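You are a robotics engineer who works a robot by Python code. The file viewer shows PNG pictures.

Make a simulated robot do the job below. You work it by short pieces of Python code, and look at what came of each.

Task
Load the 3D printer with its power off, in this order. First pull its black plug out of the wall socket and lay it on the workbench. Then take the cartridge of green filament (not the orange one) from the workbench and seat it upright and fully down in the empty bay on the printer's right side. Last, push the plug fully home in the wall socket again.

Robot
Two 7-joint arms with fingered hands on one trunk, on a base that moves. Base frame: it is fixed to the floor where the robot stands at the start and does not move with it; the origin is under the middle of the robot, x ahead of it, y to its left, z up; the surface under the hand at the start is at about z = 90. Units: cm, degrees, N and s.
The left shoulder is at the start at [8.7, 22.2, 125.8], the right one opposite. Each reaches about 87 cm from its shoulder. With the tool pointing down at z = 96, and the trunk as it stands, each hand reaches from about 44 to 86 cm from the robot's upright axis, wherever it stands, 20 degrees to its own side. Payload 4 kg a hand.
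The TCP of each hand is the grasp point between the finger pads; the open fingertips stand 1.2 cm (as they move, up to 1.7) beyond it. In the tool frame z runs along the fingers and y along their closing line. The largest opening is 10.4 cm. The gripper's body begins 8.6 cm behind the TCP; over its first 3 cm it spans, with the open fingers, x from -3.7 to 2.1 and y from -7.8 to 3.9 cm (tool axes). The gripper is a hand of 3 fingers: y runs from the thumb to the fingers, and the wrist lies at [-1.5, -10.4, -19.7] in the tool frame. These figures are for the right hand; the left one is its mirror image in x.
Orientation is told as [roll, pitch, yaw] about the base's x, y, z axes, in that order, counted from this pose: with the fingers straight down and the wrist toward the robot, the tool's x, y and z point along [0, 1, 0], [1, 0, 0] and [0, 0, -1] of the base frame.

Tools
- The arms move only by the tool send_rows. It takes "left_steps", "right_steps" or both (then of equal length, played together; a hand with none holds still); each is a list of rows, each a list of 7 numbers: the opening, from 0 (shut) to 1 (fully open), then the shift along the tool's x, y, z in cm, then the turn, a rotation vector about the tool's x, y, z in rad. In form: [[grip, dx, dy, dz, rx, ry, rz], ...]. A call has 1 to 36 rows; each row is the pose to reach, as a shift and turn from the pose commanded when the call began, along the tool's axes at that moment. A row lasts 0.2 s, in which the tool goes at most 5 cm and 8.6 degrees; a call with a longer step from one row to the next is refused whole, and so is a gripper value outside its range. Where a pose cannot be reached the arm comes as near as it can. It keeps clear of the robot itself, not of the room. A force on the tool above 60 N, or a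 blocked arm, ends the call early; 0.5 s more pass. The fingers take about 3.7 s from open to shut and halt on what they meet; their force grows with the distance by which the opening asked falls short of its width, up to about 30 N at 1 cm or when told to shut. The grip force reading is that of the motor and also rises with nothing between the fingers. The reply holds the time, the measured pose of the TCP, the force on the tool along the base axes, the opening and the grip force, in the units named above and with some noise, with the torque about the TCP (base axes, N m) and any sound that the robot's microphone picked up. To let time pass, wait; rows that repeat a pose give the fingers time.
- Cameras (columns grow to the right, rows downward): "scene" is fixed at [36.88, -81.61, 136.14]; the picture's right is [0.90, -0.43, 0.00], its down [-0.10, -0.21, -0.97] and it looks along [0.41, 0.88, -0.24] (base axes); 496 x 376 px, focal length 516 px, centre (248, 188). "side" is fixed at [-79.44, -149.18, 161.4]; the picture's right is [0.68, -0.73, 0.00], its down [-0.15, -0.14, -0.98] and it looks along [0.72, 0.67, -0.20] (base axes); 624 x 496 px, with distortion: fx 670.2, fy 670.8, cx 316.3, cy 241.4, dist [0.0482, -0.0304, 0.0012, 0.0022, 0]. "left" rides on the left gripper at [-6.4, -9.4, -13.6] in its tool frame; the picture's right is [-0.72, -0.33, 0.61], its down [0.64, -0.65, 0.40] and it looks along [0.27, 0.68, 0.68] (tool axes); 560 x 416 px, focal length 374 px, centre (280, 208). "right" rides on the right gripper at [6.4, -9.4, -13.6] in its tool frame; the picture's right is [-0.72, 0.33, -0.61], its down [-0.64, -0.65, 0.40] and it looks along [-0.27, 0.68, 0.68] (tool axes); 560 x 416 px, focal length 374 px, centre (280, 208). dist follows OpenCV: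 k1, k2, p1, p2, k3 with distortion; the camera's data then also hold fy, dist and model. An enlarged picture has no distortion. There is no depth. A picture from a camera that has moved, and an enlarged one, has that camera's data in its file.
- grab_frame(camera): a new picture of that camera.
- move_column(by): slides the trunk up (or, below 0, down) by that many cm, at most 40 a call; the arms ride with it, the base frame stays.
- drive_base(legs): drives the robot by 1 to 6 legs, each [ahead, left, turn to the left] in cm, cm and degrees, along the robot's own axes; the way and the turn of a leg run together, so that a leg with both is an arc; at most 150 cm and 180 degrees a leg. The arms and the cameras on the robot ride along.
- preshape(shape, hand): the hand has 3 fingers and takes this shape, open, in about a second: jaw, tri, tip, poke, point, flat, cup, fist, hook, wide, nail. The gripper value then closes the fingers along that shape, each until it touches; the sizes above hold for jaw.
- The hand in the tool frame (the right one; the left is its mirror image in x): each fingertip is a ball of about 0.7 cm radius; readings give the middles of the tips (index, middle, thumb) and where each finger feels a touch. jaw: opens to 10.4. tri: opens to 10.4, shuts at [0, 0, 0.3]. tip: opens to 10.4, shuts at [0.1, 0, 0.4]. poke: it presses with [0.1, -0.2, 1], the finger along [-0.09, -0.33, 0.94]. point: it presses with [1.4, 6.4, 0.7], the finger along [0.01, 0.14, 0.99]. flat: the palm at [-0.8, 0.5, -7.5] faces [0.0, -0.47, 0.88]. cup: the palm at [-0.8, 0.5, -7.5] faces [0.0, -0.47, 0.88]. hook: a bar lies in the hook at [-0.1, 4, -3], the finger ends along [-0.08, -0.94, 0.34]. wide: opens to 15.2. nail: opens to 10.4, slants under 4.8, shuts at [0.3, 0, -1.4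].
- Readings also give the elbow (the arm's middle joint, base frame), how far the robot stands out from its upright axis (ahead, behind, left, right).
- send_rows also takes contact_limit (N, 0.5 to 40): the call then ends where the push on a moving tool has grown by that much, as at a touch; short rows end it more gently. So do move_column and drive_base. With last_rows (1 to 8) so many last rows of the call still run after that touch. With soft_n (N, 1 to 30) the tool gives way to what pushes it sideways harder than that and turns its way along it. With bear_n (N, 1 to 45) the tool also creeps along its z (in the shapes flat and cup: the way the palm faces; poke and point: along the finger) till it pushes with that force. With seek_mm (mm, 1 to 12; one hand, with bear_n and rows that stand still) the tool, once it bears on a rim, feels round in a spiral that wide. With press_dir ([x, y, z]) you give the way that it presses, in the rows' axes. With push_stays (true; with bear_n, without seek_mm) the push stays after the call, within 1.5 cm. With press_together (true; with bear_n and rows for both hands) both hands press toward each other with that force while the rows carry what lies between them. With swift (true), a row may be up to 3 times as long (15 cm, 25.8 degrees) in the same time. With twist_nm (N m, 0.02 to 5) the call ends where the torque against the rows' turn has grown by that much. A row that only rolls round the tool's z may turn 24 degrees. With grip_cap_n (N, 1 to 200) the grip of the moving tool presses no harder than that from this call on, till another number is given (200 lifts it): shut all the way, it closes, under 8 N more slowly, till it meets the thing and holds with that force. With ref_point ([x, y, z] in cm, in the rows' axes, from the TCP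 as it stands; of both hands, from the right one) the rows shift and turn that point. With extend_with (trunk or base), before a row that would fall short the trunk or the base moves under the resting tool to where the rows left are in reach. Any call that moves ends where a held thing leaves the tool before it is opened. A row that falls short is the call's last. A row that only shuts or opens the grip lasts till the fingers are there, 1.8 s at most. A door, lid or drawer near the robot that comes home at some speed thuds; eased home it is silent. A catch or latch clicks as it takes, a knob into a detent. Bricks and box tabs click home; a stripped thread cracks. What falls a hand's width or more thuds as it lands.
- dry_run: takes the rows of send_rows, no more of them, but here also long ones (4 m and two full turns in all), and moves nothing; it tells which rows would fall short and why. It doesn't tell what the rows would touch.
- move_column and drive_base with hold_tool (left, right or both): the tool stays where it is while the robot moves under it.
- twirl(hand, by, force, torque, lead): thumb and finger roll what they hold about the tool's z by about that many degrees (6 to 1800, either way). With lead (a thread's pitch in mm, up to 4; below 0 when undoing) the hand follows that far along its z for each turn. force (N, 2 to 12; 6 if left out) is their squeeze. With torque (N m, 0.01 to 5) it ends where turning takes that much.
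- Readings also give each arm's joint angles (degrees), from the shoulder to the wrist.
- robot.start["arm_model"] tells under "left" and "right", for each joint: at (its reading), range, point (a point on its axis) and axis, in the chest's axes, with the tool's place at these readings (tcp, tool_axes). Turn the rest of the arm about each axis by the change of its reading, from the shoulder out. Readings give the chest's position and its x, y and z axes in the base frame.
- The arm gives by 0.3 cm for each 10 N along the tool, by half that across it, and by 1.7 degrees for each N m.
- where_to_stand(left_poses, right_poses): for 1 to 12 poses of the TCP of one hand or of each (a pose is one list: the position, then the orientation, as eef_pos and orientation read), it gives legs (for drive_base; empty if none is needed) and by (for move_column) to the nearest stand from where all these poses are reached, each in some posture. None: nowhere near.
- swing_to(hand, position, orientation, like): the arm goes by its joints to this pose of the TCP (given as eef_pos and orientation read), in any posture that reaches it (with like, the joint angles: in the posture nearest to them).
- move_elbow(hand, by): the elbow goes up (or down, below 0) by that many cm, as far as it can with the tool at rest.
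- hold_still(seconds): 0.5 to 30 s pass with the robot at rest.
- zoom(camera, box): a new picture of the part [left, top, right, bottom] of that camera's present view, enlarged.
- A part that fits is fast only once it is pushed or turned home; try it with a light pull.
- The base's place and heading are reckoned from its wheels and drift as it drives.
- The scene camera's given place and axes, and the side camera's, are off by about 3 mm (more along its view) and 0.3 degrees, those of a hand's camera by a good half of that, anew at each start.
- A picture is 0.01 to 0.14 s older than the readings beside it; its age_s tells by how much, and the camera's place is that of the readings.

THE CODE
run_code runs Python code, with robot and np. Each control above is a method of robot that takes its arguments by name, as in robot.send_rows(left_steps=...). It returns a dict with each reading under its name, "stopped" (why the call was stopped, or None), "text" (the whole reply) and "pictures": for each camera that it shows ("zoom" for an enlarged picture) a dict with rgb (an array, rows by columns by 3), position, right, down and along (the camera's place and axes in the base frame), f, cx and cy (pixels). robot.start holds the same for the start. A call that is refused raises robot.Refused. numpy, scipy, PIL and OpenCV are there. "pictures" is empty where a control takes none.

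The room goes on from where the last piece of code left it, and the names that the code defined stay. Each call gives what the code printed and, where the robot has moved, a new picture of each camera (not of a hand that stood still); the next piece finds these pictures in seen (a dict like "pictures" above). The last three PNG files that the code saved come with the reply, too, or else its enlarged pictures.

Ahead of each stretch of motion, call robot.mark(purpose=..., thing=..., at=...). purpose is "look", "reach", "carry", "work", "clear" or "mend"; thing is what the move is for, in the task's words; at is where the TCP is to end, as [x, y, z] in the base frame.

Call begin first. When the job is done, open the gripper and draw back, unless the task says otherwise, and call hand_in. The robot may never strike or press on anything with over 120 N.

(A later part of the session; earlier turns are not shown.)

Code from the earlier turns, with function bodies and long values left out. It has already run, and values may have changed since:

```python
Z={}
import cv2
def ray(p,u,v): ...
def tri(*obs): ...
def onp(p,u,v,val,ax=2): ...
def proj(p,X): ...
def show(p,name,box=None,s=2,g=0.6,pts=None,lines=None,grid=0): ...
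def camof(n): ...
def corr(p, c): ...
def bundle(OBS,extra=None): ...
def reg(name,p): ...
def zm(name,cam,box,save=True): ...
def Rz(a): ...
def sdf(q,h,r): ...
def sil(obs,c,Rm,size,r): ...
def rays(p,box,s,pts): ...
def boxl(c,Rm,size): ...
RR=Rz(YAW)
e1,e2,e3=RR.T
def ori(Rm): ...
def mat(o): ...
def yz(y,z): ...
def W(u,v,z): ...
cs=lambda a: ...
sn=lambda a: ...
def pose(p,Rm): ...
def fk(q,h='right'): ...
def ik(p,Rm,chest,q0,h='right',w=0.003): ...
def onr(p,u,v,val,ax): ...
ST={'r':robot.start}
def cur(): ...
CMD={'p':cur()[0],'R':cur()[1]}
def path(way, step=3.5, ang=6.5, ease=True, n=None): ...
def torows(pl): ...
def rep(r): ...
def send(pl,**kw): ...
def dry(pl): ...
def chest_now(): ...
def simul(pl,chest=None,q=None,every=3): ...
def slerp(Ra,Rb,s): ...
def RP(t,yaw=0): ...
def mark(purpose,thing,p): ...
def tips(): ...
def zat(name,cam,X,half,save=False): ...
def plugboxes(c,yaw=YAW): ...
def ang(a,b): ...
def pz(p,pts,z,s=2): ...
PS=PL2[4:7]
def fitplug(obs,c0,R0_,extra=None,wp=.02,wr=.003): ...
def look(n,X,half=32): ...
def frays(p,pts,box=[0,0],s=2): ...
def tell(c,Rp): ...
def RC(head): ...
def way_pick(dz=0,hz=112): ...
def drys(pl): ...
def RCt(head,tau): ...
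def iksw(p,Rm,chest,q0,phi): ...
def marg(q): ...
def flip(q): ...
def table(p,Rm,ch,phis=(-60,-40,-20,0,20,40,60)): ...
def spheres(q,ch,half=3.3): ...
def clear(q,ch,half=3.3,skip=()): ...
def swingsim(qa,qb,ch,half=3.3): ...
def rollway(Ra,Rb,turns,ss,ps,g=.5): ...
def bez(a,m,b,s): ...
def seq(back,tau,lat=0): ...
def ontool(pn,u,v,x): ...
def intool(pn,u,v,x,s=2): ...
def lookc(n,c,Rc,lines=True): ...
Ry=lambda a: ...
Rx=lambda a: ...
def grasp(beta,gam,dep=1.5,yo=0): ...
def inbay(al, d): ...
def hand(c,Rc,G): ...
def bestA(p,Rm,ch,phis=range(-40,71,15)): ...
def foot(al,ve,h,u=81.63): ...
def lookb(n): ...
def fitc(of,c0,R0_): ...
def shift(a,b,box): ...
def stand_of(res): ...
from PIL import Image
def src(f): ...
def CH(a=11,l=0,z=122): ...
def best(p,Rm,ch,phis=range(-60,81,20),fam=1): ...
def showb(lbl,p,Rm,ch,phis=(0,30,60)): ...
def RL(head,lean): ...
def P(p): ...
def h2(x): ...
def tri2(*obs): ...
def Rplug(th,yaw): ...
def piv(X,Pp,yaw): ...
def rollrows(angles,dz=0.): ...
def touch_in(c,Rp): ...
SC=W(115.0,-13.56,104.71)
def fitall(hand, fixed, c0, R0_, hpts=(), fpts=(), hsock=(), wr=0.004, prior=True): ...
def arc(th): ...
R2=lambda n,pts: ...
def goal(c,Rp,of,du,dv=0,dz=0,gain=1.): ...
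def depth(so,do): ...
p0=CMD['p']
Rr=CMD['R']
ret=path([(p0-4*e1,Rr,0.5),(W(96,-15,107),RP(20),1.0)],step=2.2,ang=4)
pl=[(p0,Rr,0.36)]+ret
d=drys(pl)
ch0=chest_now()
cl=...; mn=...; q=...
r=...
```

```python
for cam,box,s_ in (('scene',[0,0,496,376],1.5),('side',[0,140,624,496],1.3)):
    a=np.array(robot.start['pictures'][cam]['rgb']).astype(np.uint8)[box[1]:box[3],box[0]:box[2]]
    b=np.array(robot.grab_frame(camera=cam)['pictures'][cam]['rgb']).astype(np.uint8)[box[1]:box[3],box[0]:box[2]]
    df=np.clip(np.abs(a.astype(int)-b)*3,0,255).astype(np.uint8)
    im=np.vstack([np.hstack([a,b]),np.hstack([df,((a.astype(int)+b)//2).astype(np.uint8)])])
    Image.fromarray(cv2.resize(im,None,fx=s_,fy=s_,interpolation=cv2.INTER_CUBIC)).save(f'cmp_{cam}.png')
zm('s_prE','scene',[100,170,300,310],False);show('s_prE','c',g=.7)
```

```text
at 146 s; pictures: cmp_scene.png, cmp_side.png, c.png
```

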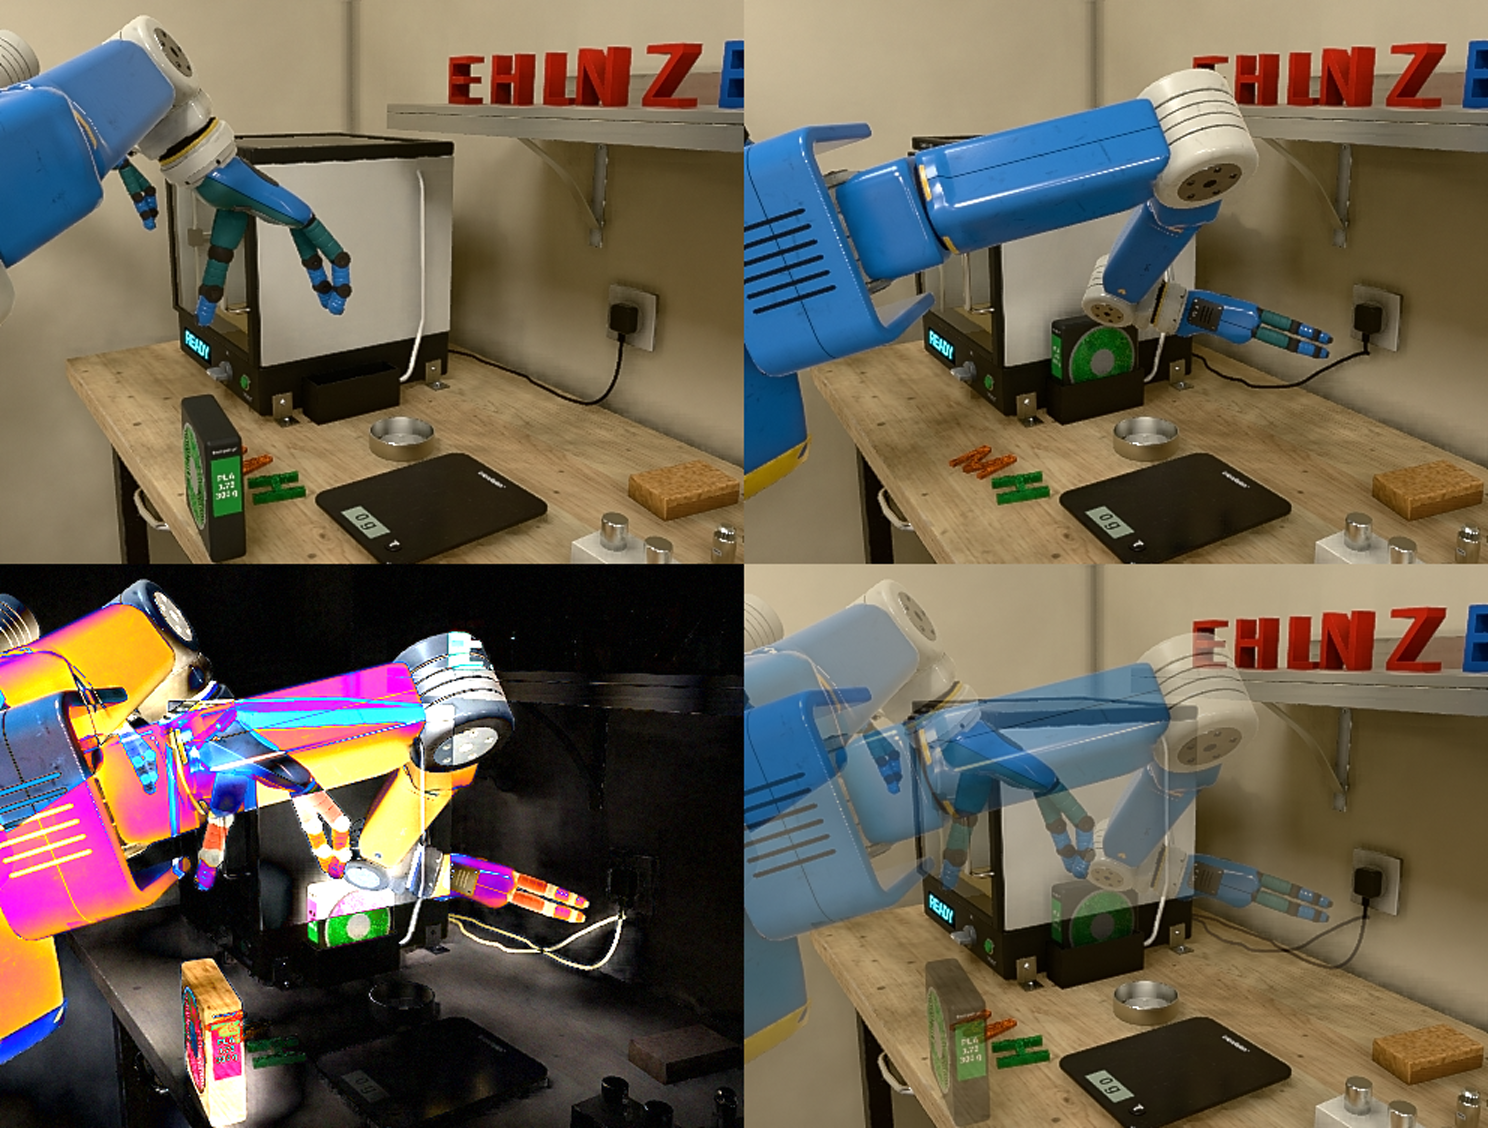

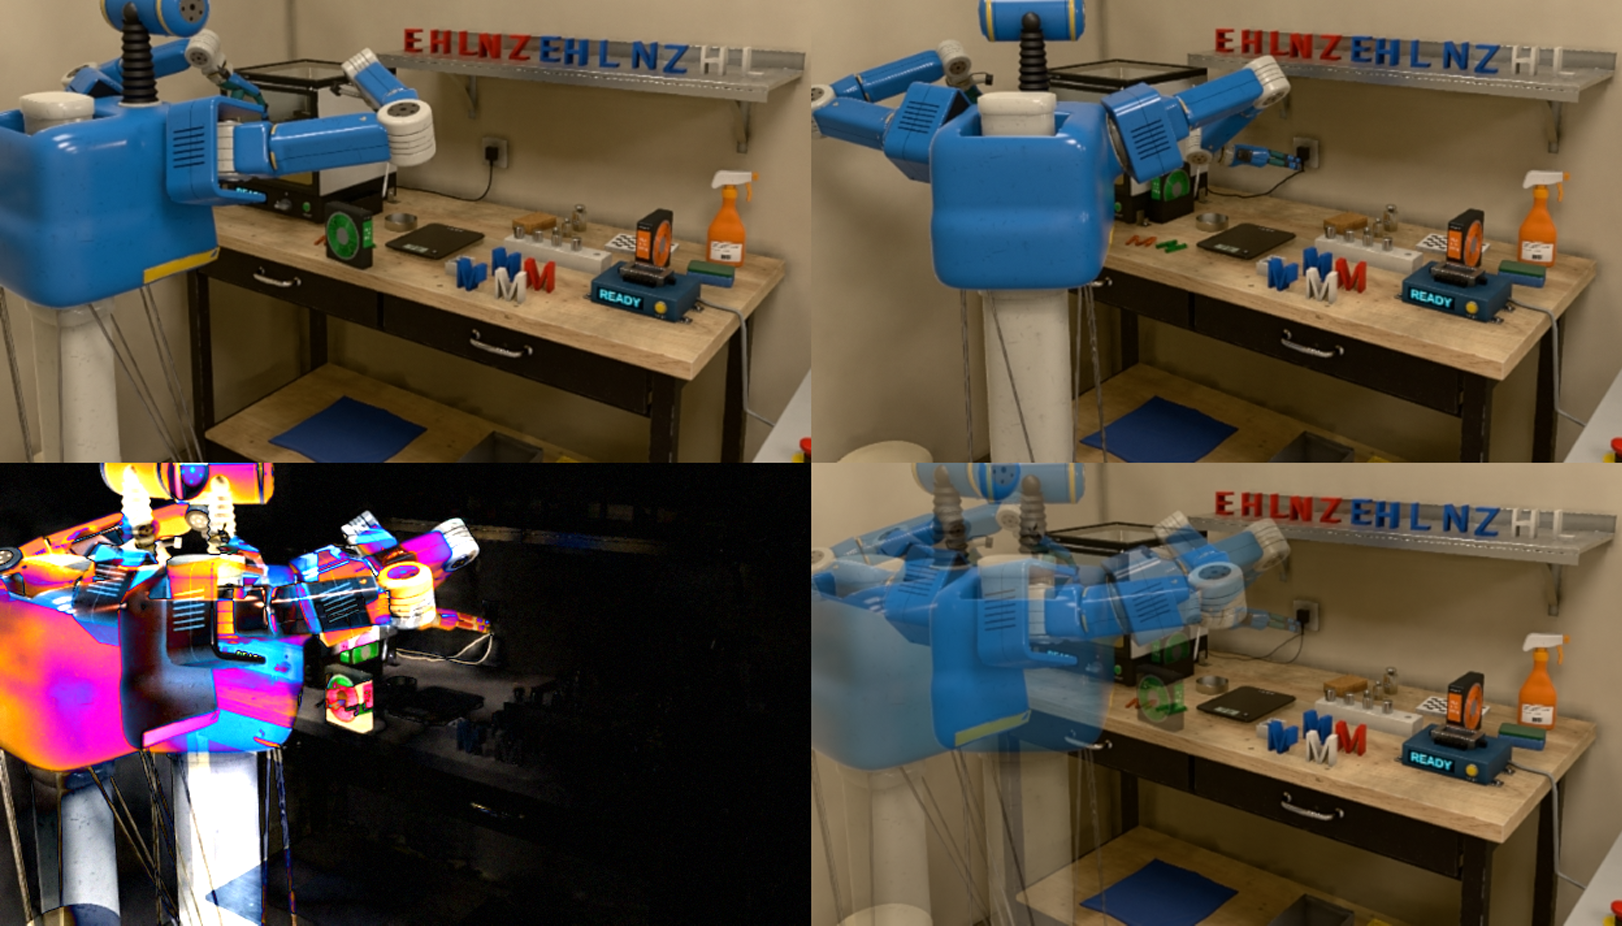

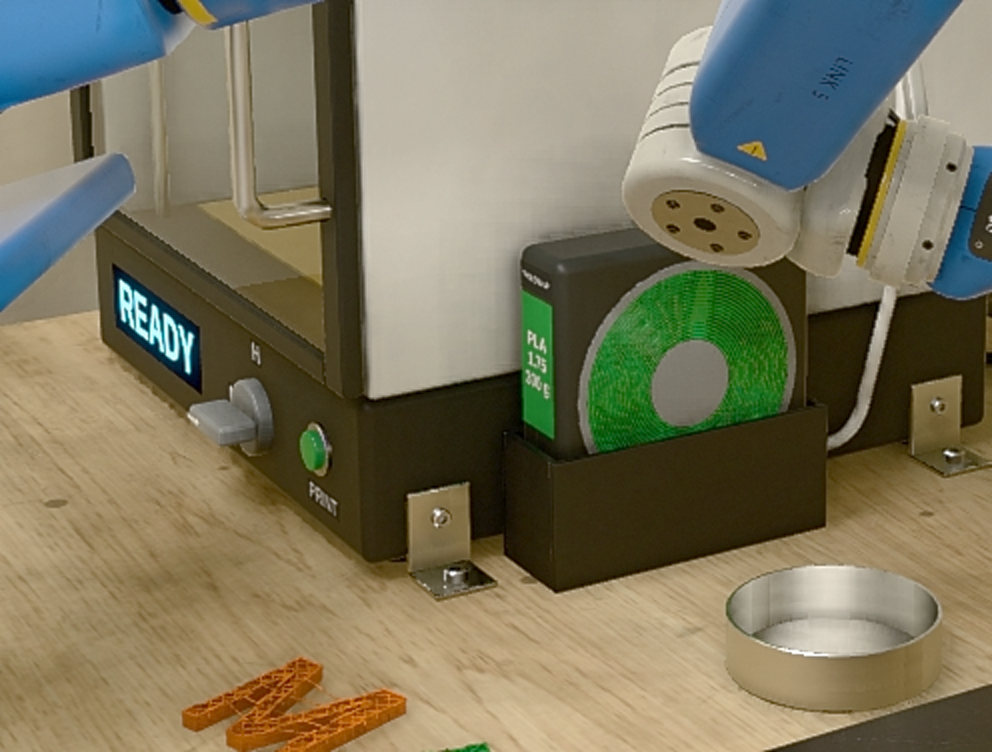

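Request:
hand_in()

```text
Handed in.
```

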